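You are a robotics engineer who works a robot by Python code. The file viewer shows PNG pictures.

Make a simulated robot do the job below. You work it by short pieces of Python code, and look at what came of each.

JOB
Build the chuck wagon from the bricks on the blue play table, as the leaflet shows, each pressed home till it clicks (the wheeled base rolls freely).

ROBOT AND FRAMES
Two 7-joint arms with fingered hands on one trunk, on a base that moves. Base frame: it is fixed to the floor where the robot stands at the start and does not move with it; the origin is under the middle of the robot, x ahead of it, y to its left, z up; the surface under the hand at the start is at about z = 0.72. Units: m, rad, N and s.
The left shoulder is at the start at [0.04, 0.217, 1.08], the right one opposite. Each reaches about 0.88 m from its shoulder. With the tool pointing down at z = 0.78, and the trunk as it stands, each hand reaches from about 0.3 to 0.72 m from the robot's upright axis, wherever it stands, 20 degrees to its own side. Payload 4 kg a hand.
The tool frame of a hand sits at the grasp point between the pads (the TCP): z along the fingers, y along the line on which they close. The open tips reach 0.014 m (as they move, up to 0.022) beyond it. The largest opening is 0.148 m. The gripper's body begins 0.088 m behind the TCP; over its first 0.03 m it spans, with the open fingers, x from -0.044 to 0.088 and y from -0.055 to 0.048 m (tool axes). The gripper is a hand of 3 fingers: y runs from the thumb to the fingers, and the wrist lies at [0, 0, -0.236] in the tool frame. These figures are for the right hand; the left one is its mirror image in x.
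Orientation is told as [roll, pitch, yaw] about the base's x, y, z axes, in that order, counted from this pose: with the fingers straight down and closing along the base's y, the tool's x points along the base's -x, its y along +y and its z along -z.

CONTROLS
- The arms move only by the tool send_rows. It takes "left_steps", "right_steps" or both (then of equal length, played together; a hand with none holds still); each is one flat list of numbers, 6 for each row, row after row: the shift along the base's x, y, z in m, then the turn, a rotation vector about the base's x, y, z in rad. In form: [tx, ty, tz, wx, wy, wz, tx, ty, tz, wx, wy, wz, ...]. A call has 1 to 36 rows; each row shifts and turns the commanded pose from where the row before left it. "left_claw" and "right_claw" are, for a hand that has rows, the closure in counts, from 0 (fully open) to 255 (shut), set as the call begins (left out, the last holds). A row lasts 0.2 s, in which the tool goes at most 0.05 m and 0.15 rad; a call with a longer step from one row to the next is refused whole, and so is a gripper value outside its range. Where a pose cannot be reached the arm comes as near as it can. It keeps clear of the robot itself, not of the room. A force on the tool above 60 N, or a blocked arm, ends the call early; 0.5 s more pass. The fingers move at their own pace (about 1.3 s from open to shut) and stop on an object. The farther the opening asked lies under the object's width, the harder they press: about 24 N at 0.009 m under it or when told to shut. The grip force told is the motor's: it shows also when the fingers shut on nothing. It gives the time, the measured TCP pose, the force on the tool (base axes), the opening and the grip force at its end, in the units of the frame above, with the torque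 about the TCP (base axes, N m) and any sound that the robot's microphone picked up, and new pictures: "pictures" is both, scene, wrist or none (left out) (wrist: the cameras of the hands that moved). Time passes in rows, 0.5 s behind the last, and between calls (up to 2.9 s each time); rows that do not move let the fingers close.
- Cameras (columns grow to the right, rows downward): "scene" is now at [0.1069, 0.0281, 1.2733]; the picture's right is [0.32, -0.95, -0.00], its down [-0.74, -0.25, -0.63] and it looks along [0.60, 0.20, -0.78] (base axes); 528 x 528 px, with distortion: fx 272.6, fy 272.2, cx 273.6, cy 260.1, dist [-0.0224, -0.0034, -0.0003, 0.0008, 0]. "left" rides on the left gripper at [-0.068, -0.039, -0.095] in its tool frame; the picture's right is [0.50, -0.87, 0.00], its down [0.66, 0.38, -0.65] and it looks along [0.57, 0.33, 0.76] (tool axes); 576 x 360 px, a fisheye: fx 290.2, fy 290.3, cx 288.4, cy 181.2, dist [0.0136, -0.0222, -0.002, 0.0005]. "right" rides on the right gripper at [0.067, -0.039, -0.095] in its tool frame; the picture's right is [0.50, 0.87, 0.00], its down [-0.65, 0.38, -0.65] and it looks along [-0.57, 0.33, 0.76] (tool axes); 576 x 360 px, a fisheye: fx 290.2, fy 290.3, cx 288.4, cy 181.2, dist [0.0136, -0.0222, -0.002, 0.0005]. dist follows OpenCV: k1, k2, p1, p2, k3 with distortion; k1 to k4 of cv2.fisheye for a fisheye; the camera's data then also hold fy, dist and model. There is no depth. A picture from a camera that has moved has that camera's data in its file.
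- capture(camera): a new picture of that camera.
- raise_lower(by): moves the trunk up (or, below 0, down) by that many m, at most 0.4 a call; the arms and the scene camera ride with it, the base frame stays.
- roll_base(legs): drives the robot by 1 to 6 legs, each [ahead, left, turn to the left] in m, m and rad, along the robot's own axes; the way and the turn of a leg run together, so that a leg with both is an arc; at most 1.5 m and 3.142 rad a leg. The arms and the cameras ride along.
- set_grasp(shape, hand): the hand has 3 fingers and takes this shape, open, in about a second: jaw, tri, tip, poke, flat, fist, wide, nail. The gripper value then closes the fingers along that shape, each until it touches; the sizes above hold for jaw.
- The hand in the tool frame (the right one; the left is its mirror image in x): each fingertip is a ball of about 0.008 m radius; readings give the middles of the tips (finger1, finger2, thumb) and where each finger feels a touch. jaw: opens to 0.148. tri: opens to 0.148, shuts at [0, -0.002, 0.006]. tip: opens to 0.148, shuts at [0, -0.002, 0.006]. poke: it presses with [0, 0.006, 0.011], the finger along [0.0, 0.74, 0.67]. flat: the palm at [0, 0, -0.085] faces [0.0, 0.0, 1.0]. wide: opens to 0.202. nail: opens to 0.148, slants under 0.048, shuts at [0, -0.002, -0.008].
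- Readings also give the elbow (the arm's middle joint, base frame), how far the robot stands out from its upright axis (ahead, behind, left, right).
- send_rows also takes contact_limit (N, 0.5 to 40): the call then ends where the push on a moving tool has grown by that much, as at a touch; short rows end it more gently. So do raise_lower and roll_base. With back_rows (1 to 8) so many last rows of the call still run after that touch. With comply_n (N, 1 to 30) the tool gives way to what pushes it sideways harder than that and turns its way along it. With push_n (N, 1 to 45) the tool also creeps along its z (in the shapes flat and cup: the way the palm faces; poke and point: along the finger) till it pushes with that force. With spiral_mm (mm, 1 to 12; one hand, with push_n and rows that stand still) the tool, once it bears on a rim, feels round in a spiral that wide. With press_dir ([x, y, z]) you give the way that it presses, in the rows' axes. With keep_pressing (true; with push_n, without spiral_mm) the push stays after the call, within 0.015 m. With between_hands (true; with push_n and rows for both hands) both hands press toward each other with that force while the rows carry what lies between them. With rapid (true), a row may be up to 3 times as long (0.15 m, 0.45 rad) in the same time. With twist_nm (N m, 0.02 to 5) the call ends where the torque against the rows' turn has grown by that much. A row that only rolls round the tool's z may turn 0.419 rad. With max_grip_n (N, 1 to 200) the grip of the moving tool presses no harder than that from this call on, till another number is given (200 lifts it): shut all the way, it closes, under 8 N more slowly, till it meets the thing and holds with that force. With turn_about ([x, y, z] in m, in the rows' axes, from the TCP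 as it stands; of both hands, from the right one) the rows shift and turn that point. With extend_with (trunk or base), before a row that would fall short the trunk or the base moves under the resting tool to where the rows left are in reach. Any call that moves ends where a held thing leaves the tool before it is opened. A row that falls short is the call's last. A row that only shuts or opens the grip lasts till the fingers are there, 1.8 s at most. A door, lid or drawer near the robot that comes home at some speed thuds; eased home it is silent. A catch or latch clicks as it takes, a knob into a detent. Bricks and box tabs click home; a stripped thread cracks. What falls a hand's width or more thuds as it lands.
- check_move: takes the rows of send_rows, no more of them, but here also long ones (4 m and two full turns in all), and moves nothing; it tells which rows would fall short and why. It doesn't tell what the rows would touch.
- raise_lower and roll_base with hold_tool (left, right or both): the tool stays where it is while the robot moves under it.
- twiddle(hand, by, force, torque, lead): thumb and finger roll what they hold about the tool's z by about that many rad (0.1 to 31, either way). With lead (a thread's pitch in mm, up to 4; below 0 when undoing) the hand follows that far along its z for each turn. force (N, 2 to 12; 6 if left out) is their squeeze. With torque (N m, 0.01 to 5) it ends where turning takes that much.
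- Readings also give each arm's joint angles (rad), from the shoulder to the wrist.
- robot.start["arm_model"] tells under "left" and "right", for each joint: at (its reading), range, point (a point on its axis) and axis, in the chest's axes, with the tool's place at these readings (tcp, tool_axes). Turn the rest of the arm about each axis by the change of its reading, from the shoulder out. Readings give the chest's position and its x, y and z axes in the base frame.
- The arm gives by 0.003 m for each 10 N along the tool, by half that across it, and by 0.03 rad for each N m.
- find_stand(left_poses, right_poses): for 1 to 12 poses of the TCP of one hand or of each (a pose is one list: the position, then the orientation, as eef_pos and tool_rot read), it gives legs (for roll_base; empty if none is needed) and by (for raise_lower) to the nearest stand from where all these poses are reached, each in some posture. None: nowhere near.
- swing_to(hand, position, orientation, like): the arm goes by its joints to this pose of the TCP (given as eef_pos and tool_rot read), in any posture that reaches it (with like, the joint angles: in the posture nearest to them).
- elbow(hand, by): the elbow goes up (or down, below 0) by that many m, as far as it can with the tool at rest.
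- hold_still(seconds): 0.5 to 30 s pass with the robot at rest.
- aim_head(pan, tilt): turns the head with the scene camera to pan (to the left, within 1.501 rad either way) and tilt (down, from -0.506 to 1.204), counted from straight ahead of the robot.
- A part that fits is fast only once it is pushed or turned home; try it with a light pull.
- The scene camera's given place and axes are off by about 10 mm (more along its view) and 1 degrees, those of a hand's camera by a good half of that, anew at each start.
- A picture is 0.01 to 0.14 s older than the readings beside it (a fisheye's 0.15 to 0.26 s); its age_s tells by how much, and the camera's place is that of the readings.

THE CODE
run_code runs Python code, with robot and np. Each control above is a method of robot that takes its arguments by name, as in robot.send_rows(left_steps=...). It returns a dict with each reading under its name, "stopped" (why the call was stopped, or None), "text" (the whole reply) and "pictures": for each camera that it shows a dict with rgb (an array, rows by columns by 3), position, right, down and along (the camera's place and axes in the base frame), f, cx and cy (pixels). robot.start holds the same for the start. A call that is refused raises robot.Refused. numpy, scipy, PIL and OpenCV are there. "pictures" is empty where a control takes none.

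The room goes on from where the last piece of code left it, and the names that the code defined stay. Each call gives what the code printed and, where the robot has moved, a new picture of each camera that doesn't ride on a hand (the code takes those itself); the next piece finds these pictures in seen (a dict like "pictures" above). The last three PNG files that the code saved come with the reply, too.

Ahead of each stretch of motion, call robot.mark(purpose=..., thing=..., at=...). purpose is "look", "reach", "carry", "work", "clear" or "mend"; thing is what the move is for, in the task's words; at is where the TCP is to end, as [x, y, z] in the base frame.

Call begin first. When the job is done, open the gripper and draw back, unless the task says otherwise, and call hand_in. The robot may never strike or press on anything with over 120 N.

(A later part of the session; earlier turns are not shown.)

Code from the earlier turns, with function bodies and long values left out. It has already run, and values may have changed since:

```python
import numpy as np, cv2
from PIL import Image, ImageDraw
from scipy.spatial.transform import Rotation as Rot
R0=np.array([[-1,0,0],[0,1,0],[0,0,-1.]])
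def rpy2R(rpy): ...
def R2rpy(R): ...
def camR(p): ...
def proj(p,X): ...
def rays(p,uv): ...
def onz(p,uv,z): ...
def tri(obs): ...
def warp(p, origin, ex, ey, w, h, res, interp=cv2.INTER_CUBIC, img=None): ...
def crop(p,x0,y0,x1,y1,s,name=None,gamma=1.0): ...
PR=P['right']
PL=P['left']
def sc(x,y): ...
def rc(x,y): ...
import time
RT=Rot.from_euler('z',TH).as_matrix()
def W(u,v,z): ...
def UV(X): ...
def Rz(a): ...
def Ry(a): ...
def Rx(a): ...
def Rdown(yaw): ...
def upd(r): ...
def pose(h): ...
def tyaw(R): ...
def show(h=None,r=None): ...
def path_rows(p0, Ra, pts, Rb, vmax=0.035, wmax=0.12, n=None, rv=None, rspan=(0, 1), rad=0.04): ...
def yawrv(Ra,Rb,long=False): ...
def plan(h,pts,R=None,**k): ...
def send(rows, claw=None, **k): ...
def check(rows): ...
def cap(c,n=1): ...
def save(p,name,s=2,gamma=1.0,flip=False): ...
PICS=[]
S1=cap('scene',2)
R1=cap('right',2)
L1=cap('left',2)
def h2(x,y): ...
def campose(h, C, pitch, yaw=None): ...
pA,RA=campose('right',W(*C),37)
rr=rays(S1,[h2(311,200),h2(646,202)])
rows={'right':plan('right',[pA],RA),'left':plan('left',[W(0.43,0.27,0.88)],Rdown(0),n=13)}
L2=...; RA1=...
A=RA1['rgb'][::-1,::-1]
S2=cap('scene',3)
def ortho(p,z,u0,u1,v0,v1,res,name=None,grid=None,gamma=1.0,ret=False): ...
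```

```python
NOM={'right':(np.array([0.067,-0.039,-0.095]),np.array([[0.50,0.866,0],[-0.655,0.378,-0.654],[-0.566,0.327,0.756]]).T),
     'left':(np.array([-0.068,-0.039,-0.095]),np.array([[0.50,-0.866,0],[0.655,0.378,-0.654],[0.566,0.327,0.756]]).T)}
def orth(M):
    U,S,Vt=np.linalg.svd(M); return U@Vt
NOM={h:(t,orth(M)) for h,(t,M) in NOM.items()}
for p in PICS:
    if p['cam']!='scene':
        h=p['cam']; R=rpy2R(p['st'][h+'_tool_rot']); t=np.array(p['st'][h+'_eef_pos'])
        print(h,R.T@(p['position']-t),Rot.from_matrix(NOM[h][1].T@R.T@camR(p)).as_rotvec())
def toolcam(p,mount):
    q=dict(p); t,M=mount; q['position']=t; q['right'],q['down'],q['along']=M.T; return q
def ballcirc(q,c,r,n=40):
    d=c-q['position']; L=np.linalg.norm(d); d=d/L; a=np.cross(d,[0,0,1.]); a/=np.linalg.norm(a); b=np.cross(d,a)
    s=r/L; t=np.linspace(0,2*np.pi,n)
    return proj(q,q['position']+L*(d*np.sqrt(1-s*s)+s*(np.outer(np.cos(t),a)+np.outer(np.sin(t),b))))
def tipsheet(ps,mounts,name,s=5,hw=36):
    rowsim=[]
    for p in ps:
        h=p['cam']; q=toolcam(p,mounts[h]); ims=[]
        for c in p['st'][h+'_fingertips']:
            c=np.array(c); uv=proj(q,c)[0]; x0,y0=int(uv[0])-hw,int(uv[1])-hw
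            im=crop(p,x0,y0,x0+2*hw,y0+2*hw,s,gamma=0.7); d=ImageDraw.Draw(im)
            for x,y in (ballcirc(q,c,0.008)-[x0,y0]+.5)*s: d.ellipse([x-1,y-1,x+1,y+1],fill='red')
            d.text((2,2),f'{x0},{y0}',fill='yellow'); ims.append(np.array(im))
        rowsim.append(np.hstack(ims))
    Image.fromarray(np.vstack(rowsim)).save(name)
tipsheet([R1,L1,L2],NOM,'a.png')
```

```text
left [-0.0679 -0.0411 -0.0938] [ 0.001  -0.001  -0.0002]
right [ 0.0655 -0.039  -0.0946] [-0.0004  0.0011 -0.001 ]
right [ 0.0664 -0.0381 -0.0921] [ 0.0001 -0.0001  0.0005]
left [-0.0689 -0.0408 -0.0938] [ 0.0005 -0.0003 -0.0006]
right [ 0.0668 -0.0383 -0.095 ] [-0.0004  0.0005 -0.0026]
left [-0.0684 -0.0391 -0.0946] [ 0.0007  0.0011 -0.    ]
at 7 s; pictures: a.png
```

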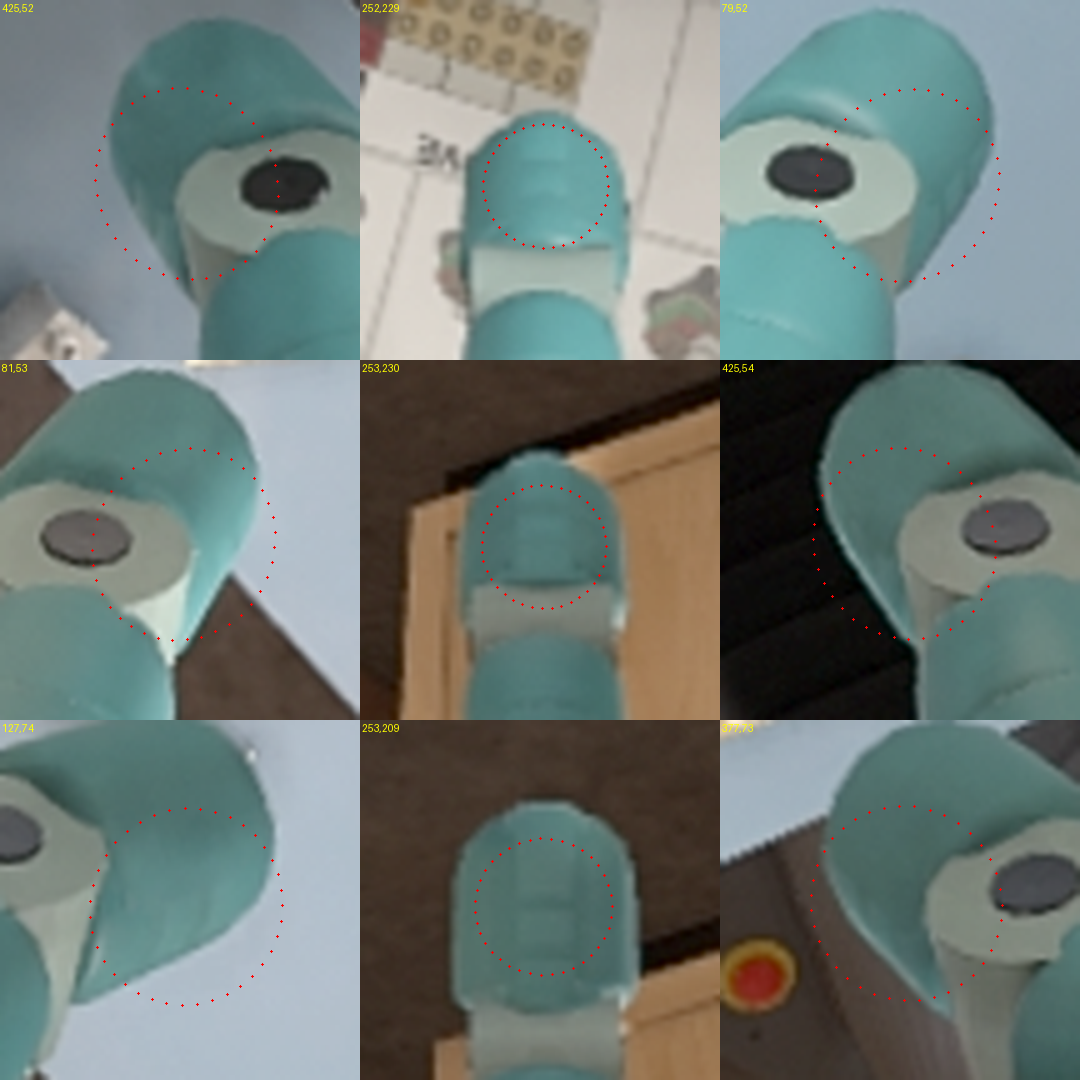

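```python
lib3 = r'''
from scipy.optimize import minimize, least_squares
from scipy.ndimage import gaussian_filter, map_coordinates
from scipy.spatial import ConvexHull
def T4(p,R):
    T=np.eye(4); T[:3,:3]=R; T[:3,3]=p; return T
def TT(u,v,z,yaw): return T4(W(u,v,z),RT@Rz(yaw))
def xf(T,X): return np.asarray(X)@T[:3,:3].T+T[:3,3]
def desc(T):
    e=np.degrees(Rot.from_matrix(RT.T@T[:3,:3]).as_euler('xyz')); return np.r_[UV(T[:3,3])*1000,e].round(2)
def hull(V):
    e=ConvexHull(V).equations; return np.unique(e.round(7),axis=0)
def seg(a,b,step=0.002):
    a=np.array(a,float); b=np.array(b,float); L=np.linalg.norm(b-a); n=max(1,int(L/step)); t=(np.arange(n)+.5)/n
    return a+np.outer(t,b-a),np.tile((b-a)/L,(n,1))
def circ(c,r,n=12,ax=2):
    t=np.arange(n)*2*np.pi/n; i,j=[(1,2),(2,0),(0,1)][ax]
    X=np.tile(np.array(c,float),(n,1)); D=np.zeros((n,3))
    X[:,i]+=r*np.cos(t); X[:,j]+=r*np.sin(t); D[:,i]=-np.sin(t); D[:,j]=np.cos(t); return X,D
def model(kind,G_=None):
    g=G_ or G; P_=g['P']; c=g['gap']
    nx,ny,H={'p44':(4,4,g['hp']),'p24':(4,2,g['hp']),'p26':(6,2,g['hp']),'b24':(4,2,g['hb']),'b22':(2,2,g['hb']),'b16':(6,1,g['hb']),
             'arch':(4,2,g['hb']),'slope':(2,2,g['hb']),'round':(1,1,g['hb']),'base':(8,4,0.0)}[kind]
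    a=nx*P_/2-c; b=ny*P_/2-c; E=[]; S=[]; K=[]
    def prism(poly,y0,y1,solid=True):
        n=len(poly)
        for i in range(n):
            p,q=poly[i],poly[(i+1)%n]
            for y in (y0,y1): E.append(seg([p[0],y,p[1]],[q[0],y,q[1]])); K.append(0)
            E.append(seg([p[0],y0,p[1]],[p[0],y1,p[1]])); K.append(0)
        if solid: S.append(hull([[p[0],y,p[1]] for p in poly for y in (y0,y1)]))
    studs=[((i-(nx-1)/2)*P_,(j-(ny-1)/2)*P_) for i in range(nx) for j in range(ny)]
    if kind=='slope':   # falls toward +x
        prism([(-a,0),(a,0),(a,g['lip']),(0,H),(-a,H)],-b,b); studs=[s for s in studs if s[0]<0]
    elif kind=='round':
        for z in (0,H): E.append(circ([0,0,z],g['rr'],24)); K.append(0)
        S.append(hull(np.r_[circ([0,0,0],g['rr'],16)[0],circ([0,0,H],g['rr'],16)[0]]))
    elif kind=='base':  # origin on its deck
        prism([(-a,-g['hd']),(a,-g['hd']),(a,0),(-a,0)],-b,b)
        for sx in(-1,1):
            for sy in(-1,1):
                V=[]
                for y in (g['wy0'],g['wy1']):
                    e=circ([sx*g['wx'],sy*y,g['wz']],g['wr'],32,ax=1); E.append(e); K.append(3); V.append(e[0])
                S.append(hull(np.vstack(V)))
    elif kind=='arch':
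        prism([(-a,0),(a,0),(a,H),(-a,H)],-b,b)
        for i,e in enumerate(E):
            m=~((np.abs(e[0][:,0])<P_)&(e[0][:,2]<1e-4)); E[i]=(e[0][m],e[1][m])
    else: prism([(-a,0),(a,0),(a,H),(-a,H)],-b,b)
    for x,y in studs:
        o=circ([x,y,H+g['hs']],g['rs'],14); E.append(o); K.append(1); E.append(circ([x,y,H+g['hs']],g['ri'],9)); K.append(2)
    return dict(kind=kind,X=np.vstack([e[0] for e in E]),D=np.vstack([e[1] for e in E]),K=np.concatenate([np.full(len(e[0]),k) for e,k in zip(E,K)]),S=S,studs=np.array([[x,y,H] for x,y in studs]),H=H,a=a,b=b)
def blocked(C,X,m,T):
    Ti=np.linalg.inv(T); c=xf(Ti,C); x=xf(Ti,X); d=x-c; L=np.linalg.norm(d,axis=1); out=np.zeros(len(X),bool)
    for e in m['S']:
        num=-(e[:,:3]@c+e[:,3]+0.00015); den=d@e[:,:3].T
        with np.errstate(divide='ignore',invalid='ignore'): t=num/den
        t0=np.max(np.where(den<0,t,0),1); t1=np.min(np.where(den>0,t,1),1)
        out|=(t0<t1)&~np.any((np.abs(den)<1e-12)&(num<0),1)
    if len(m['studs']):
        s=m['studs']; z0=s[0,2]; ta=(z0+G['hs']-0.0002-c[2])/d[:,2]; tb=np.minimum((z0-c[2])/d[:,2],1)
        ok=(ta<tb)
        for f in (0,.33,.66,1):
            q=c[:2]+d[:,:2]*(ta+f*(tb-ta))[:,None]
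            out|=ok&(np.min(np.linalg.norm(q[:,None]-s[None,:,:2],axis=2),1)<G['rs']-0.0002)
    return out
def view(p,mount=None,Ttool=None):
    if p['cam']=='scene': return p
    h=p['cam']; t,M=mount or MOUNT[h]; T=toolT(p) if Ttool is None else Ttool
    q=dict(p); q['position']=xf(T,t); q['right'],q['down'],q['along']=(T[:3,:3]@M).T; return q
def toolT(p):
    if 'T' in p: return p['T']
    h=p['cam']; R=camR(p)@NOM[h][1].T; return T4(p['position']-R@NOM[h][0],R)
def grads(p,sig):
    k=('g',sig)
    if k not in GC.setdefault(p['id'],{}):
        a=np.sqrt(p['rgb'].astype(np.float32)/255.+0.01)
        GC[p['id']][k]=(gaussian_filter(a,(sig,sig,0),order=(0,1,0))*sig,gaussian_filter(a,(sig,sig,0),order=(1,0,0))*sig)
        if len(GC)>14: GC.pop(next(iter(GC)))
    return GC[p['id']][k]
def bil(a,uv):
    x=np.clip(uv[:,0],0,a.shape[1]-1.001); y=np.clip(uv[:,1],0,a.shape[0]-1.001); i=x.astype(int); j=y.astype(int); fx=(x-i)[:,None]; fy=(y-j)[:,None]
    return a[j,i]*(1-fx)*(1-fy)+a[j,i+1]*fx*(1-fy)+a[j+1,i]*(1-fx)*fy+a[j+1,i+1]*fx*fy
def escore(q,X,D,sig,w=None,sat=0.04):
    uv=proj(q,X); t=proj(q,X+D*1e-4)-uv; t/=np.linalg.norm(t,axis=1)[:,None]+1e-12
    gx,gy=grads(q,sig); ax,ay=bil(gx,uv),bil(gy,uv)
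    gn=np.linalg.norm(ax*t[:,1:2]-ay*t[:,0:1],axis=1); gt=np.linalg.norm(ax*t[:,0:1]+ay*t[:,1:2],axis=1)
    s=np.log1p(gn/sat)-0.5*np.log1p(gt/sat)
    return (s if w is None else s*w).sum()
def fmask(p):
    if p['cam']=='scene': return np.zeros(p['rgb'].shape[:2],bool)
    if 'fm' not in p:
        hsv=cv2.cvtColor(cv2.GaussianBlur(p['rgb'],(0,0),1),cv2.COLOR_RGB2HSV)
        m=((hsv[...,0]>=76)&(hsv[...,0]<=94)&(hsv[...,1]>45)).astype(np.uint8)
        m=cv2.morphologyEx(m,cv2.MORPH_OPEN,np.ones((4,4),np.uint8))
        m=cv2.morphologyEx(m,cv2.MORPH_CLOSE,cv2.getStructuringElement(cv2.MORPH_ELLIPSE,(31,31)))
        p['fm']=cv2.dilate(m,np.ones((5,5),np.uint8))>0
    return p['fm']
def visible(q,m,T,others=(),kinds=(0,1,2)):
    X=xf(T,m['X']); ok=np.isin(m['K'],kinds)&~blocked(q['position'],X,m,T)
    for m2,T2 in others: ok&=~blocked(q['position'],X,m2,T2)
    uv=proj(q,X); H_,W_=q['rgb'].shape[:2]
    ok&=(uv[:,0]>2)&(uv[:,0]<W_-3)&(uv[:,1]>2)&(uv[:,1]<H_-3)
    ok&=~fmask(PICS[q['id']])[np.clip(uv[:,1].round().astype(int),0,H_-1),np.clip(uv[:,0].round().astype(int),0,W_-1)]
    return ok
def dT(x):  # mm and degrees, in the part's own axes
    return T4(np.array(x[:3])*1e-3,Rot.from_rotvec(np.radians(x[3:6])).as_matrix())
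def fit(qs,parts,T,dof=(0,1,5),others=(),sigs=(1.6,1.0,0.7),search=None,kinds=(0,1,2),quiet=False):
    # parts: a model, or a list of (model, pose relative to T)
    if isinstance(qs,dict): qs=[qs]
    if isinstance(parts,dict): parts=[(parts,np.eye(4))]
    def gather(T):
        o=[]
        for q in qs:
            Xs=[];Ds=[]
            for i,(m,A) in enumerate(parts):
                ok=visible(q,m,T@A,list(others)+[(m2,T@B) for j,(m2,B) in enumerate(parts) if j!=i],kinds)
                Xs.append(xf(A,m['X'][ok])); Ds.append(m['D'][ok]@A[:3,:3].T)
            o.append((q,np.vstack(Xs),np.vstack(Ds)))
        return o
    def sc(T,o,sig): return sum(escore(q,xf(T,X),D@T[:3,:3].T,sig) for q,X,D in o if len(X))
    def full(x):
        y=np.zeros(6); y[list(dof)]=x; return dT(y)
    if search:
        o=gather(T); r,st,ra,sa=search
        c=[T@dT([x,y,0,0,0,a]) for x in np.arange(-r,r+.01,st) for y in np.arange(-r,r+.01,st) for a in np.arange(-ra,ra+.01,sa)]
        T=c[int(np.argmax([sc(t,o,sigs[0]) for t in c]))]
    for sig in sigs:
        o=gather(T); n=len(dof)
        r=minimize(lambda x:-sc(T@full(x),o,sig),np.zeros(n),method='Nelder-Mead',options=dict(initial_simplex=np.r_[np.zeros((1,n)),np.eye(n)*sig*0.6],xatol=0.01,fatol=0.01,maxiter=1500))
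        T=T@full(r.x)
    N=sum(len(x[1]) for x in o)
    if not quiet: print('fit',parts[0][0]['kind'],desc(T),'n',N,'score %.3f'%(-r.fun/max(N,1)))
    return T
def overlay(q,items,s=5,pad=14,gamma=0.7,name=None,box=None,side=False,extra=None,kinds=(0,1,2,3)):
    pts=[]
    for i,(m,T) in enumerate(items):
        ok=visible(q,m,T,[it for j,it in enumerate(items) if j!=i],kinds); pts.append(proj(q,xf(T,m['X'][ok])))
    al=np.vstack(pts); H_,W_=q['rgb'].shape[:2]
    x0,y0,x1,y1=box or (max(0,int(al[:,0].min())-pad),max(0,int(al[:,1].min())-pad),min(W_,int(al[:,0].max())+pad),min(H_,int(al[:,1].max())+pad))
    if s is None: s=max(2,min(9,int(min((560 if side else 1000)/(x1-x0),750/(y1-y0)))))
    im=crop(q,x0,y0,x1,y1,s,gamma=gamma); raw=im.copy(); d=ImageDraw.Draw(im)
    cols=['red','yellow','magenta','cyan','orange','lime']
    for i,uv in enumerate(pts):
        for x,y in (uv-[x0,y0]+.5)*s: d.ellipse([x-1,y-1,x+1,y+1],fill=cols[i%6])
    if extra is not None:
        for x,y in (proj(q,extra)-[x0,y0]+.5)*s: d.line([x-6,y,x+6,y],fill='lime'); d.line([x,y-6,x,y+6],fill='lime')
    d.text((2,2),f'{x0},{y0} x{s}',fill='yellow')
    if side: im=Image.fromarray(np.hstack([np.array(raw),np.array(im)]))
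    if name: im.save(name)
    return im
def sheet(ims,name,cols=3):
    w=max(i.width for i in ims); h=max(i.height for i in ims); n=len(ims); cols=min(cols,n)
    o=Image.new('RGB',(w*cols,h*((n+cols-1)//cols)))
    for k,i in enumerate(ims): o.paste(i,((k%cols)*w,(k//cols)*h))
    o.save(name)
'''
open('lib3.py','w').write(lib3); exec(lib3)
GC={}; MOUNT=dict(NOM)
G=dict(P=0.016,gap=0.0001,hp=0.0048,hb=0.0192,hs=0.004,rs=0.0047,ri=0.0028,lip=0.004,rr=0.0078,hd=0.0096,wx=0.048,wy0=0.033,wy1=0.046,wz=-0.014,wr=0.015)
m=model('p44')
# stud centres by hand from the enlarged crop
sc9=lambda x,y:(305+(x+.5)/9-.5,(y+.5)/9-.5)
c=onz(view(L2),[sc9(195,328),sc9(654,133),sc9(820,565),sc9(393,743)],0.733); print(UV(c)); print(np.linalg.norm(c-np.roll(c,1,0),axis=1))
c0=UV(c.mean(0)); T=TT(c0[0],c0[1],0.725,0)
Ts=[]
for p in [L2,L1,PL]:
    t=fit(view(p),m,T,search=(8,1.5,3,3),sigs=(1.0,0.7)); t=fit(view(p),m,t,dof=(0,1,2,5),sigs=(1.0,0.7)); Ts.append(t)
sheet([overlay(view(p),[(m,t)],s=s,pad=6) for p,t,s in zip([L2,L1,PL],Ts,[5,7,7])],'a.png')
```

```text
[[0.4368 0.2281 0.733 ]
 [0.4354 0.181  0.733 ]
 [0.3883 0.1825 0.733 ]
 [0.3898 0.2296 0.733 ]]
[0.047  0.0471 0.0471 0.0471]
fit p44 [412.39 205.32 725.     0.     0.    -1.91] n 557 score 0.759
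fit p44 [410.07 204.74 718.2    0.     0.    -1.98] n 560 score 0.960
fit p44 [414.99 203.31 725.     0.     0.    -2.17] n 560 score 0.568
fit p44 [410.6  204.82 709.59   0.     0.    -1.85] n 560 score 0.617
fit p44 [413.72 200.98 725.     0.     0.    -1.63] n 560 score 0.536
fit p44 [411.69 206.51 712.18   0.     0.    -1.35] n 560 score 0.551
at 7 s; pictures: a.png
```

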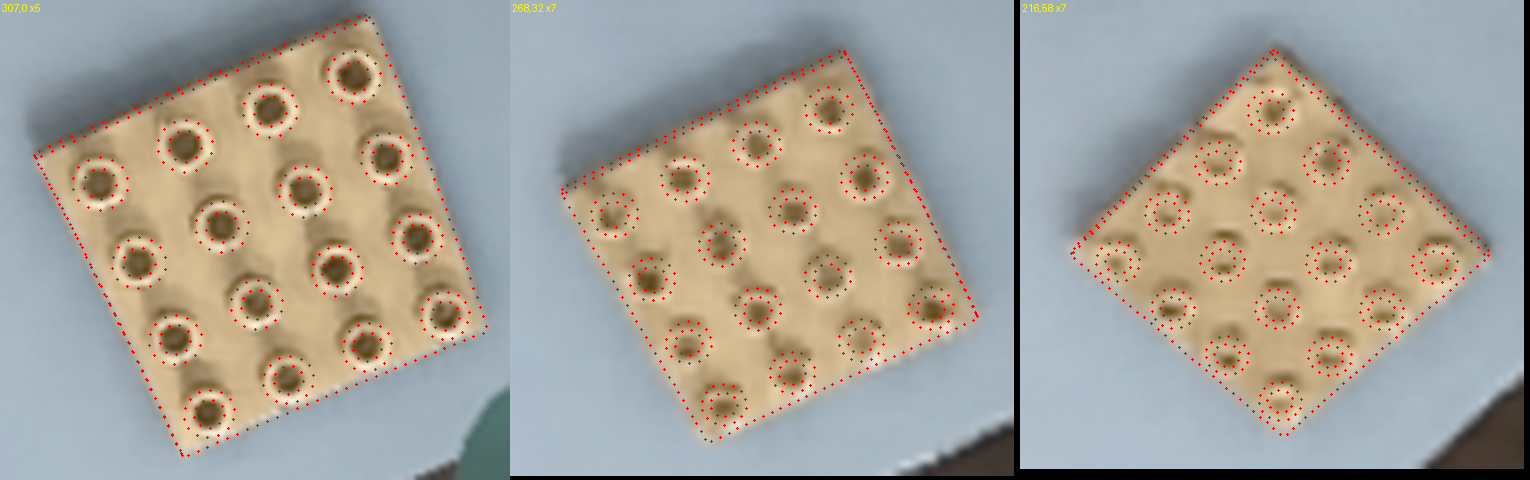

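```python
R1v=view(R1)
cs=[h2(405,232),h2(572,300),h2(524,364),h2(365,296)]
for z in (0.745,0.755): 
    c=onz(R1v,cs,z); print(UV(c),np.linalg.norm(c-np.roll(c,1,0),axis=1))
mb=model('base')
c0=UV(c.mean(0)); Tw=TT(c0[0],c0[1],0.752,-90)
Tw=fit(R1v,mb,Tw,search=(6,1.5,3,3),sigs=(1.0,0.7)); Tw=fit([R1v,view(PR)],mb,Tw,dof=(0,1,2,5),sigs=(1.0,0.7))
overlay(R1v,[(mb,Tw)],s=6,gamma=0.5,side=True,name='a.png')
overlay(view(PR),[(mb,Tw)],s=7,gamma=0.5,side=True,name='b.png')
```

```text
[[ 0.6311 -0.2023  0.745 ]
 [ 0.6251 -0.0841  0.745 ]
 [ 0.6916 -0.0865  0.745 ]
 [ 0.6917 -0.2108  0.745 ]] [0.0612 0.1183 0.0666 0.1244]
[[ 0.6249 -0.202   0.755 ]
 [ 0.6191 -0.0875  0.755 ]
 [ 0.6835 -0.0898  0.755 ]
 [ 0.6836 -0.2102  0.755 ]] [0.0593 0.1146 0.0645 0.1205]
fit base [ 654.36 -149.01  752.      0.      0.    -90.94] n 971 score 0.368
fit base [ 653.9  -149.34  753.47    0.      0.    -90.57] n 1950 score 0.363
at 7 s; pictures: a.png, b.png
```

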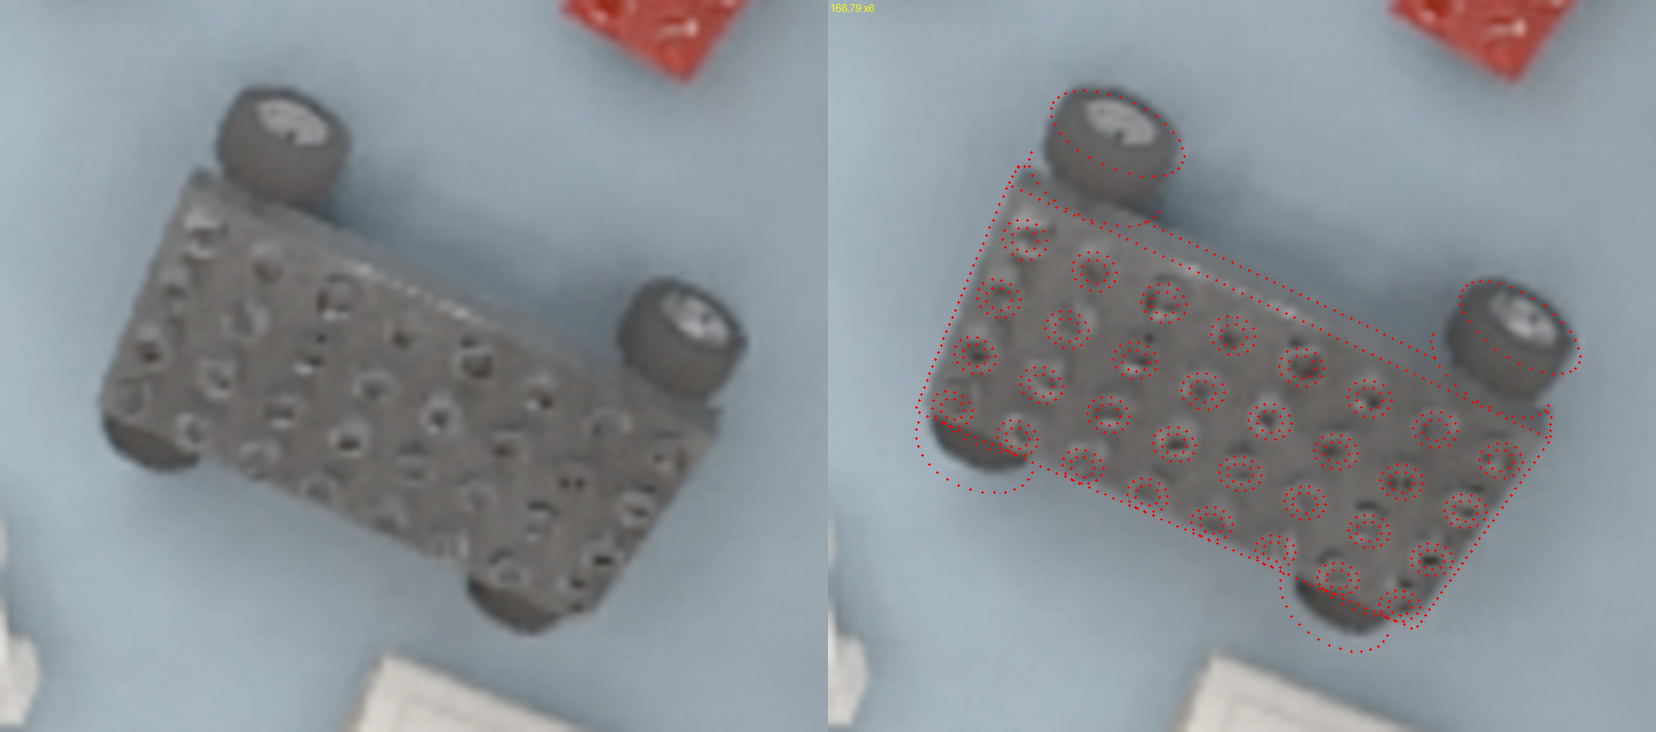

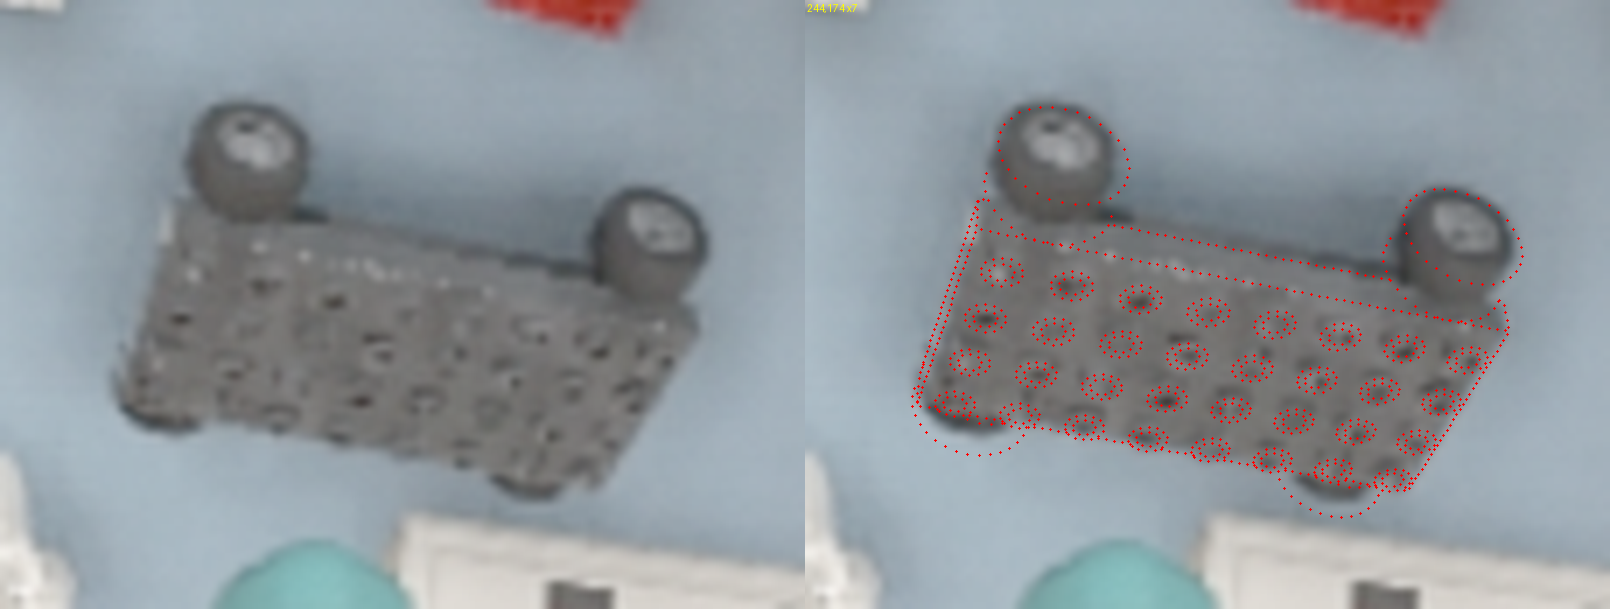

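```python
tgt=W(0.654,-0.175,0.81)
rows={'right':plan('right',[W(0.66,-0.06,0.90),tgt],Rdown(-0.6),rad=0.08,rspan=(0,0.85))}
if check(rows):
    robot.mark(purpose='reach',thing='the wheeled base',at=tgt.tolist())
    r=send(rows,claw={'right':70}); show('right',r); print(r['text'])
    R2=cap('right',3); save(R2,'a.png',gamma=0.7)
    t=fit(view(R2),mb,Tw,search=(6,1.5,2,2),sigs=(1.0,0.7)); Tw2=fit(view(R2),mb,t,dof=(0,1,2,5),sigs=(1.0,0.7))
    overlay(view(R2),[(mb,Tw2)],s=4,gamma=0.5,name='b.png')
```

```text
{'right': 'every row is in reach'}
right uvz [ 0.6553 -0.1746  0.8102] rpy [-0.11 -0.06 -0.91] F [0.6, 0.0, 0.7] T [0.02, 0.02, 0.0] open 0.107 grip 0.1 j [1.543, 0.478, -1.625, 1.349, -2.152, 1.806, 1.895]
    tips [[0.0534, 0.031, 0.0065], [-0.0529, 0.031, 0.0058], [0.0003, -0.0605, 0.0059]] {}
t 10.6 stopped None
t: 10.6
left_eef_pos: [0.3478, 0.3681, 0.8812]
left_tool_rot: [-0.003, 0.002, 0.255]
left_wrist_force: [-0.3, -0.8, 0.5]
left_ft_torque: [0.04, 0.02, 0.0]
left_opening: 0.1009
left_gripper_force: 0.1
left_shape: jaw
left_fingertips: [[-0.0507, 0.0291, 0.0051], [0.0513, 0.0293, 0.0063], [-0.0003, -0.0588, 0.0061]]
left_joint angles: [1.679, 1.1, -1.55, 2.316, -2.11, 1.984, -1.004]
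left_elbow: [0.1629, 0.575, 1.1005]
right_eef_pos: [0.6782, -0.0038, 0.8102]
right_tool_rot: [-0.002, -0.001, 0.239]
right_wrist_force: [0.6, 0.0, 0.7]
right_ft_torque: [0.02, 0.02, 0.0]
right_opening: 0.107
right_gripper_force: 0.1
right_shape: jaw
right_fingertips: [[0.0534, 0.031, 0.0065], [-0.0529, 0.031, 0.0058], [0.0003, -0.0605, 0.0059]]
right_joint angles: [1.543, 0.478, -1.625, 1.349, -2.152, 1.806, 1.895]
right_elbow: [0.5261, -0.2448, 1.0702]
right joints allow a turn about the tool's z of: [1.396, -4.887]
trunk travel left (down, up): [-0.25, 0.256]
robot x, y, heading: [0.0712, 0.0076, 0.256]
stands out: [0.66, 0.276, 0.592, 0.427]
chest position: [0.0742, 0.0115, 1.0805]
chest axes: [[0.9676, 0.2526, -0.0045], [-0.2526, 0.9676, -0.0007], [0.0042, 0.0018, 1.0]]
head pan, tilt: [0.0, 0.901]
fit base [ 655.36 -150.39  753.47    0.      0.    -90.68] n 1008 score 0.782
fit base [ 655.47 -150.29  753.18    0.      0.    -90.65] n 1008 score 0.785
at 11 s; pictures: scene, a.png, b.png
```

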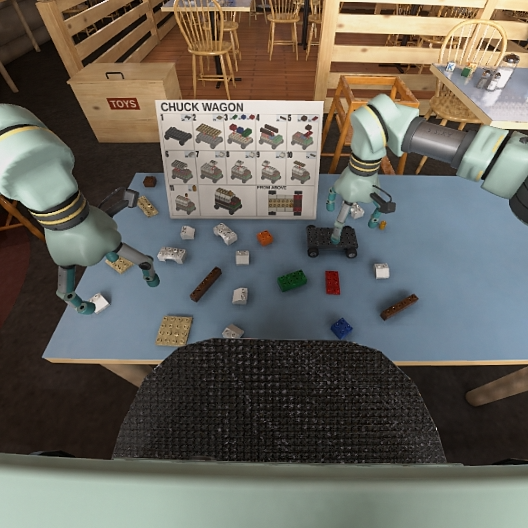

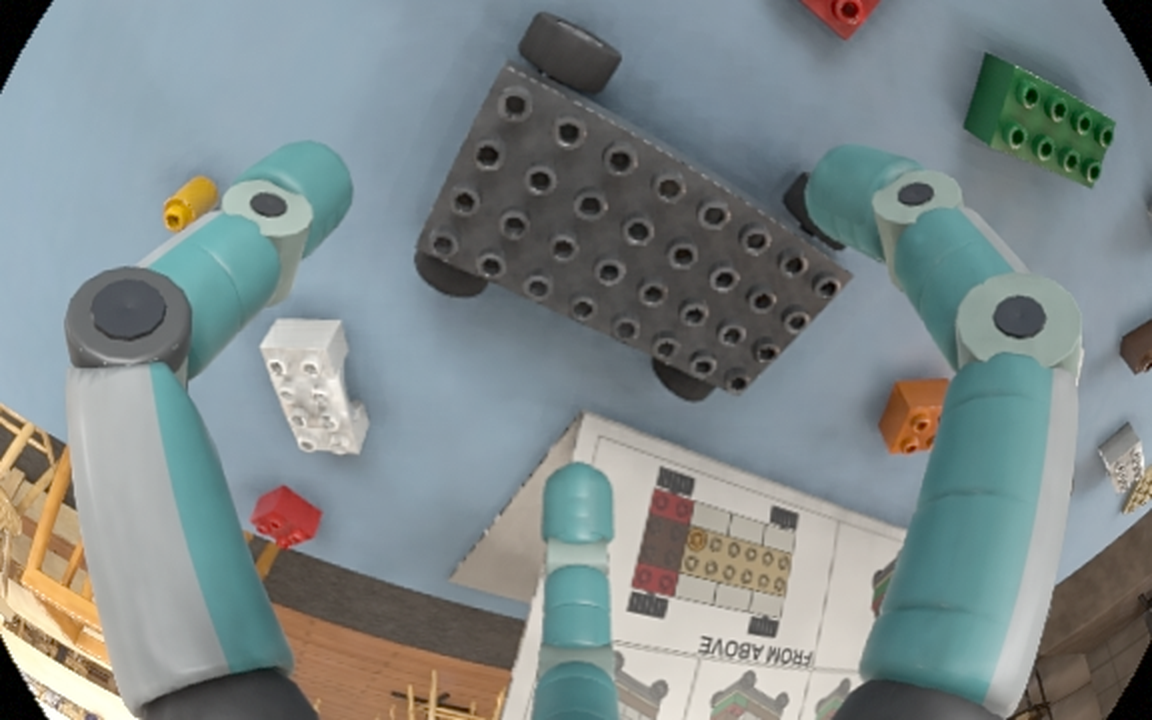

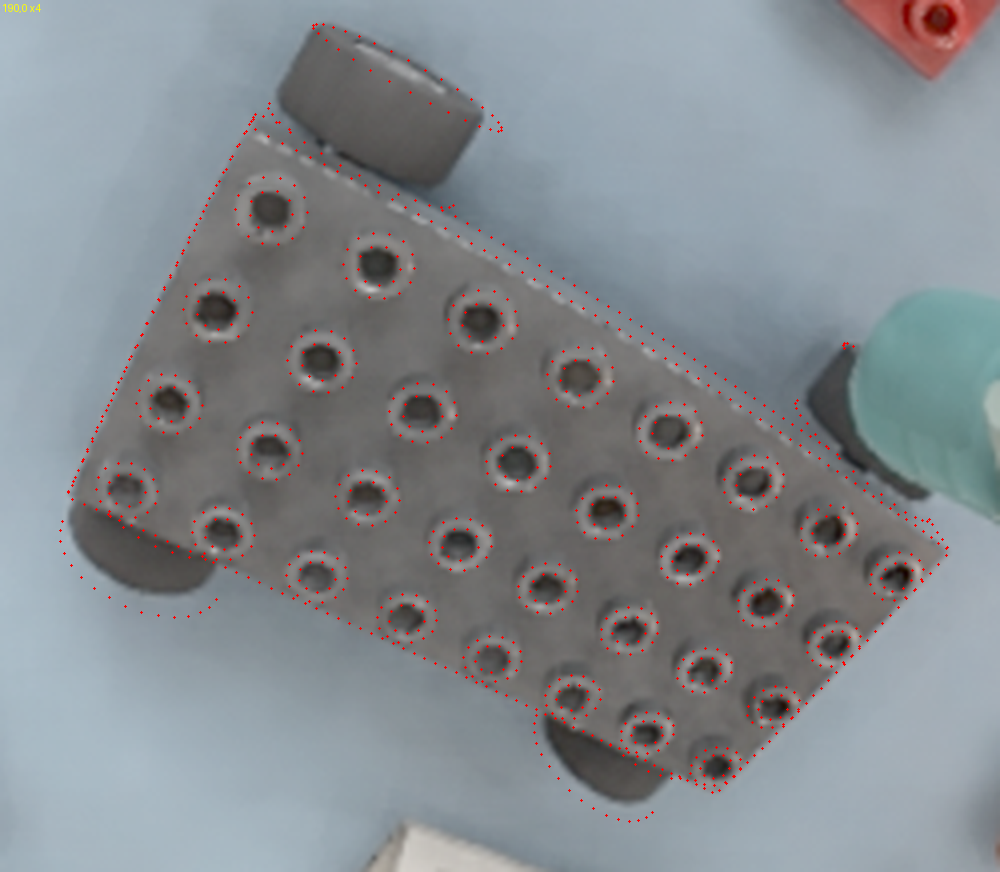

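```python
def geomfit(items,keys,sig=0.8,dof=(0,1,2,5),kinds=(0,1,2,3)):
    # items: (kind,T,[views]); each view has its own pose
    for it in range(2):
        best={}
        for k,step in keys.items():
            vals=G[k]+step*np.arange(-3,4); sc=[]
            for v in vals:
                g=dict(G); g[k]=v; s=0
                for kind,T,q in items:
                    m=model(kind,g); ok=visible(q,m,T,kinds=kinds); X=m['X'][ok]; D=m['D'][ok]
                    def f(x):
                        y=np.zeros(6); y[list(dof)]=x; t=T@dT(y); return -escore(q,xf(t,X),D@t[:3,:3].T,sig)/len(X)
                    n=len(dof); r=minimize(f,np.zeros(n),method='Nelder-Mead',options=dict(initial_simplex=np.r_[np.zeros((1,n)),np.eye(n)*0.5],xatol=0.03,fatol=1e-4))
                    s-=r.fun
                sc.append(s)
            G[k]=float(vals[int(np.argmax(sc))]); print(k,round(G[k]*1000,2),np.round(sc,3))
        break
R2v=view(R2)
Tg=fit(R1v,model('b24'),TT(0.535,-0.05,0.724,-65),search=(10,2,8,4),sigs=(1.2,0.8))
Tg2=fit(R2v,model('b24'),Tg,search=(6,1.5,3,3),sigs=(1.2,0.8))
Tr=fit(R1v,model('p24'),TT(0.535,-0.145,0.724,-2),search=(10,2,8,4),sigs=(1.2,0.8))
t0=time.time()
geomfit([('base',Tw2,R2v),('p44',Ts[0],view(L2))],{'ri':0.0002,'rs':0.0002,'hs':0.0006,'gap':0.00015})
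geomfit([('base',Tw2,R2v),('base',Tw,view(PR)),('base',Tw,R1v)],{'hd':0.0012,'wr':0.0008,'wz':0.0012,'wy1':0.001,'wy0':0.001,'wx':0.0007})
print(time.time()-t0)
sheet([overlay(R1v,[(model('b24'),Tg)],s=6,side=True),overlay(R2v,[(model('b24'),Tg2)],s=5,side=True),overlay(R1v,[(model('p24'),Tr)],s=6,side=True)],'a.png',cols=1)
```

```text
fit b24 [529.55 -45.34 724.     0.     0.   -66.15] n 349 score 0.484
fit b24 [531.31 -46.46 724.     0.     0.   -66.56] n 343 score 0.861
fit p24 [ 531.33 -141.31  724.      0.      0.     -3.32] n 328 score 0.648
ri 2.6 [1.687 1.723 1.736 1.725 1.687 1.622 1.523]
rs 4.7 [1.645 1.642 1.694 1.736 1.731 1.681 1.604]
hs 4.0 [1.321 1.352 1.352 1.736 1.733 1.716 1.694]
gap 0.25 [1.678 1.703 1.722 1.736 1.744 1.744 1.739]
hd 8.4 [1.537 1.548 1.557 1.556 1.551 1.539 1.527]
wr 12.6 [1.617 1.596 1.571 1.557 1.547 1.543 1.538]
wz -17.6 [1.696 1.685 1.645 1.617 1.588 1.56  1.543]
wy1 47.0 [1.603 1.617 1.651 1.696 1.698 1.679 1.65 ]
wy0 33.0 [1.688 1.687 1.691 1.698 1.692 1.68  1.676]
wx 48.7 [1.619 1.647 1.675 1.698 1.709 1.709 1.694]
46.385459899902344
at 11 s; pictures: a.png
```

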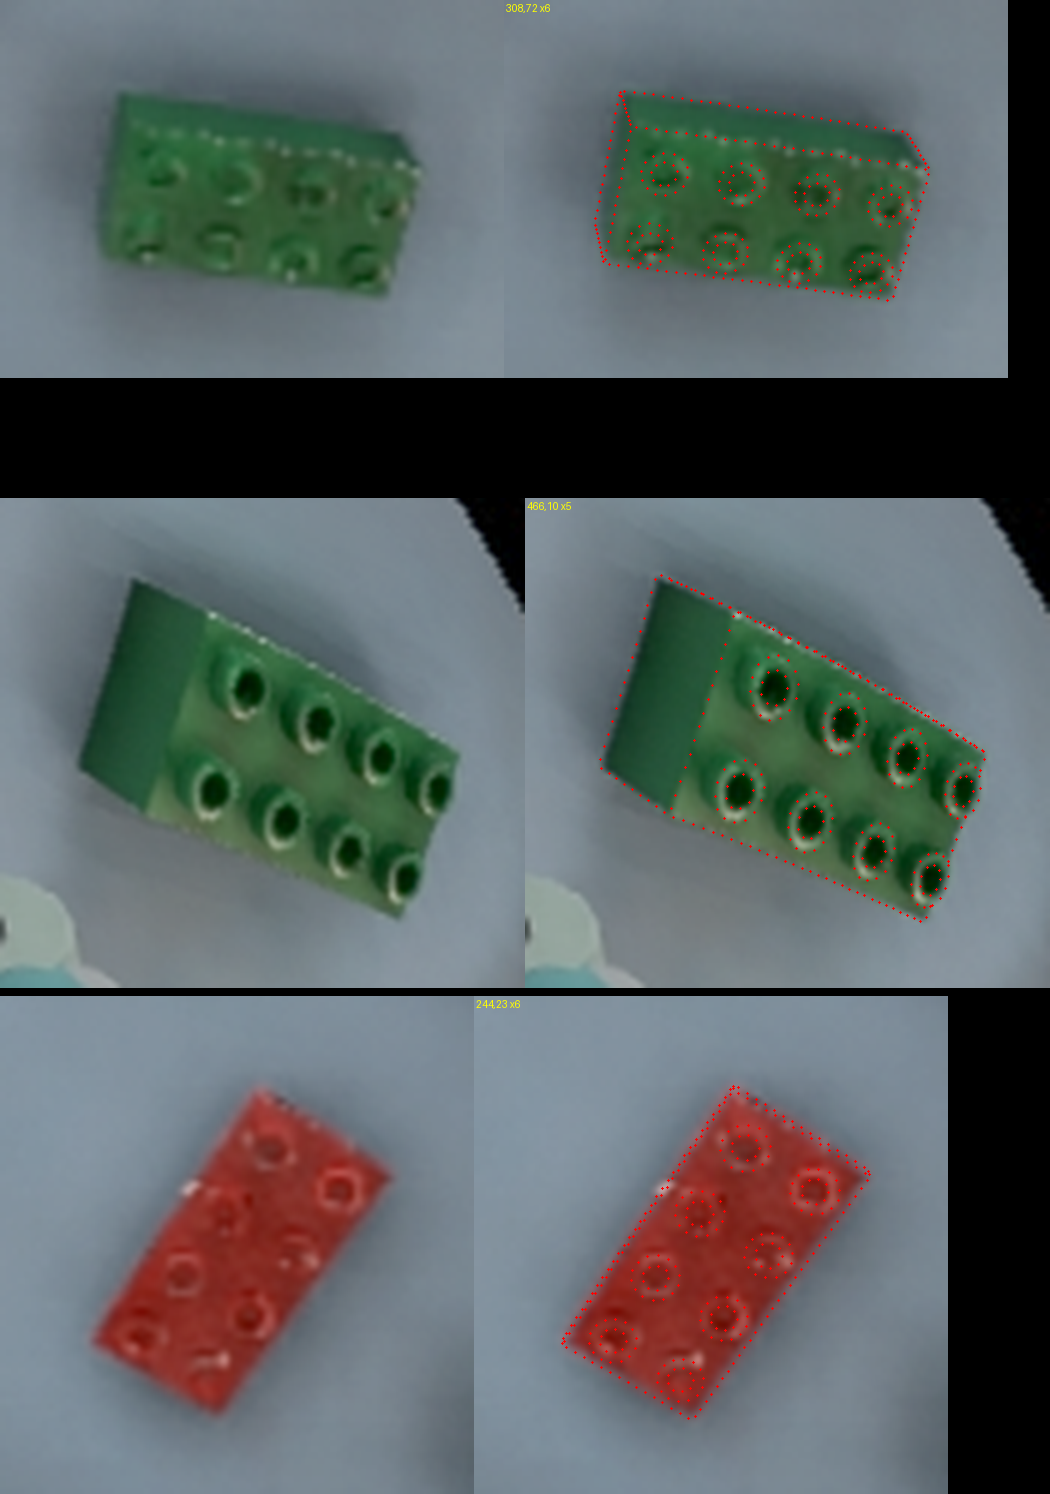

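```python
G.update(hs=0.0043,gap=0.0002,wr=0.012,wz=-0.019,wy1=0.047,wy0=0.034,wx=0.0485,hd=0.009)
mb=model('base')
tgt=xf(Tw2,[0.0255,0,0.0]); tgt[2]=0.753
rows={'right':plan('right',[tgt],Rdown(-0.65),vmax=0.02)}
robot.mark(purpose='reach',thing='the wheeled base',at=tgt.tolist())
r=send(rows,contact_limit=6); show('right',r)
R3=cap('right',2)
t=fit(view(R3),mb,Tw2,search=(4,1,2,2),sigs=(1.2,0.8)); Tw3=fit(view(R3),mb,t,dof=(0,1,2,5),sigs=(1.0,0.7))
if not r['stopped']:
    r=send({'right':np.zeros((2,6))},claw={'right':255},max_grip_n=10); show('right',r); print(r['text'])
    R4=cap('right',2); save(R4,'a.png',gamma=0.7)
    t=fit(view(R4),mb,Tw3,search=(6,1,4,2),sigs=(1.2,0.8)); Tw4=fit(view(R4),mb,t,dof=range(6),sigs=(1.0,0.7))
```

```text
right uvz [ 0.6532 -0.175   0.752 ] rpy [-0.11 -0.06 -0.45] F [1.1, 0.4, -0.4] T [0.0, 0.01, -0.02] open 0.107 grip 0.2 j [1.438, 0.466, -1.627, 1.312, -2.183, 1.712, 1.913]
    tips [[0.0534, 0.031, 0.0065], [-0.0529, 0.031, 0.0058], [0.0003, -0.0605, 0.0059]] {}
t 13.4 stopped None
fit base [ 654.85 -154.81  753.18    0.      0.    -90.61] n 948 score 0.536
fit base [ 656.29 -152.24  750.31    0.      0.    -90.92] n 986 score 0.794
right uvz [ 0.6535 -0.1754  0.7518] rpy [-0.11 -0.06 -0.45] F [0.0, -0.6, 0.0] T [0.02, 0.0, 0.01] open 0.0672 grip 10.1 j [1.438, 0.468, -1.627, 1.311, -2.183, 1.712, 1.911]
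    tips [[0.0328, 0.0182, 0.0056], [-0.041, 0.0238, 0.0062], [0.0004, -0.0403, 0.0052]] {'right_touch': [[0.0281, 0.0179, 0.0062], [-0.036, 0.0225, 0.0058], [0.0005, -0.0332, 0.0049]]}
t 16.0 stopped None
t: 16.0
left_eef_pos: [0.3478, 0.3681, 0.8812]
left_tool_rot: [-0.003, 0.002, 0.255]
left_wrist_force: [0.0, 0.1, 0.0]
left_mean force: [0.0, 0.08, 0.19]
left_ft_torque: [-0.01, -0.01, 0.01]
left_opening: 0.1009
left_gripper_force: 0.1
left_shape: jaw
left_fingertips: [[-0.0507, 0.0291, 0.0051], [0.0513, 0.0293, 0.0063], [-0.0003, -0.0588, 0.0061]]
left_joint angles: [1.679, 1.1, -1.55, 2.316, -2.11, 1.984, -1.004]
left_elbow: [0.1629, 0.575, 1.1005]
right_eef_pos: [0.6766, -0.005, 0.7518]
right_tool_rot: [-0.002, -0.001, 0.247]
right_wrist_force: [0.0, -0.6, 0.0]
right_mean force: [-0.11, -0.09, -0.05]
right_ft_torque: [0.02, 0.0, 0.01]
right_opening: 0.0672
right_gripper_force: 10.1
right_shape: jaw
right_fingertips: [[0.0328, 0.0182, 0.0056], [-0.041, 0.0238, 0.0062], [0.0004, -0.0403, 0.0052]]
right_touch: [[0.0281, 0.0179, 0.0062], [-0.036, 0.0225, 0.0058], [0.0005, -0.0332, 0.0049]]
right_joint angles: [1.438, 0.468, -1.627, 1.311, -2.183, 1.712, 1.911]
right_elbow: [0.5249, -0.24, 1.0324]
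right joints allow a turn about the tool's z of: [1.396, -4.887]
trunk travel left (down, up): [-0.25, 0.256]
robot x, y, heading: [0.0712, 0.0076, 0.256]
stands out: [0.656, 0.276, 0.592, 0.424]
chest position: [0.0743, 0.0115, 1.0805]
chest axes: [[0.9676, 0.2526, -0.0046], [-0.2526, 0.9676, -0.0007], [0.0042, 0.0019, 1.0]]
head pan, tilt: [0.0, 0.901]
fit base [ 656.89 -148.83  750.31    0.      0.    -90.82] n 857 score 0.770
fit base [ 656.51 -149.21  751.04    0.1     0.36  -90.72] n 853 score 0.839
at 16 s; pictures: scene, a.png
```

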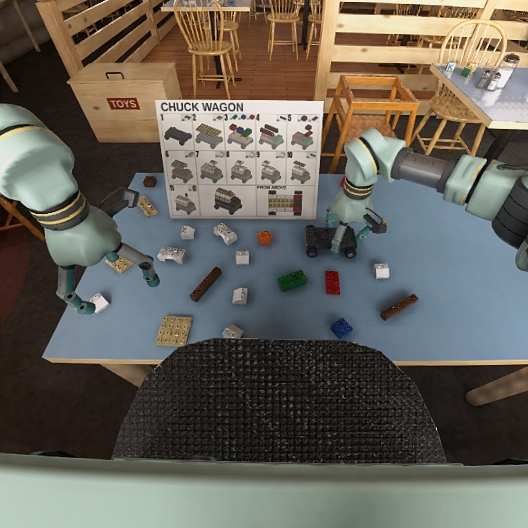

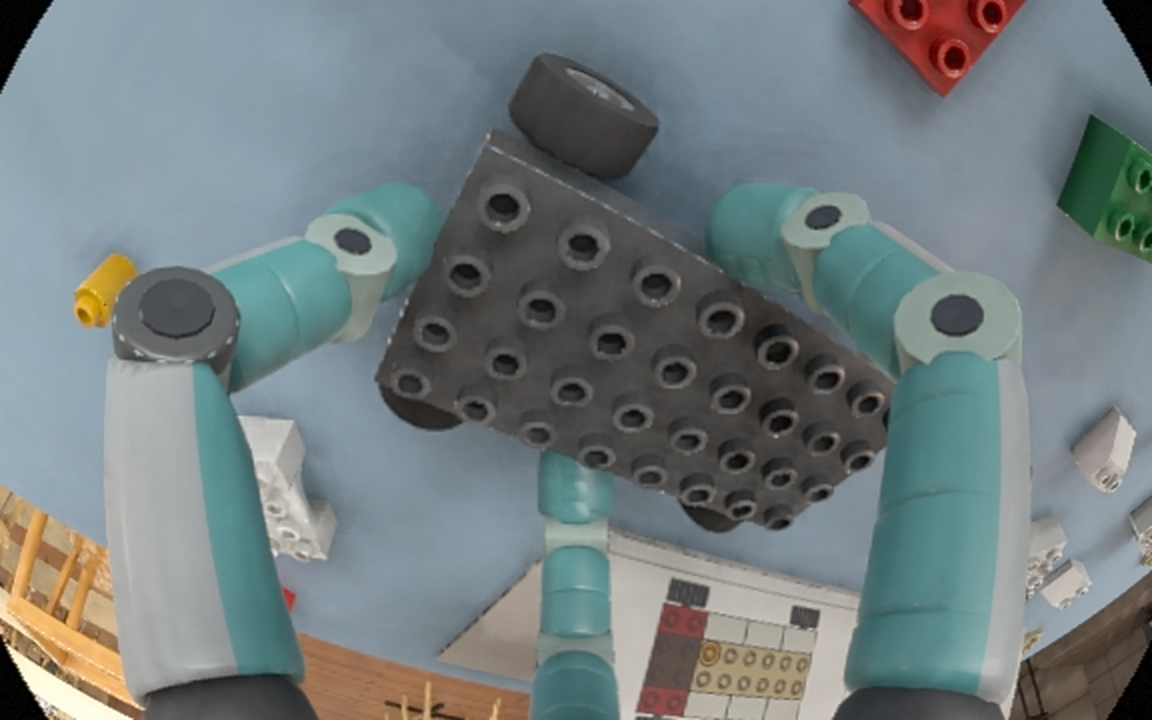

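```python
def eefT(p):
    h=p['cam']; return T4(np.array(p['st'][h+'_eef_pos']),rpy2R(p['st'][h+'_tool_rot']))
for p in [R2,R3,R4]+[cap('right') for i in range(2)]:
    print(desc(toolT(p)@T4([0,0,0],R0.T)),desc(eefT(p)@T4([0,0,0],R0.T)))
for p in [L2,cap('left')]:
    print(desc(toolT(p)@T4([0,0,0],R0.T)),desc(eefT(p)@T4([0,0,0],R0.T)))
A_=np.linalg.inv(toolT(R4))@Tw4; print(A_[:3,3]*1000, xf(A_,[0.0638,0,0])*1000)
tipsheet([R3,R4],NOM,'a.png')
```

```text
[ 654.75 -173.84  811.04   -0.12   -0.19   -0.92] [ 655.34 -174.63  810.2    -0.11   -0.06   -0.91]
[ 654.74 -176.43  751.37   -0.05   -0.01   -0.57] [ 653.18 -175.    752.     -0.11   -0.06   -0.45]
[ 655.09 -176.84  751.19   -0.04   -0.01   -0.6 ] [ 653.49 -175.39  751.8    -0.11   -0.06   -0.45]
[ 655.09 -176.84  751.19   -0.04   -0.01   -0.6 ] [ 653.49 -175.39  751.8    -0.11   -0.06   -0.45]
[ 655.09 -176.84  751.19   -0.04   -0.01   -0.6 ] [ 653.49 -175.39  751.8    -0.11   -0.06   -0.45]
[429.65 268.59 880.67  -0.23   0.11   0.05] [429.24 268.88 881.1   -0.17   0.11   0.01]
[429.8  268.36 880.77  -0.22   0.1    0.04] [429.36 268.54 881.2   -0.17   0.11   0.01]
[-1.1299 27.6475  0.1359] [ -0.9927 -36.1508   0.5759]
at 16 s; pictures: a.png
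```

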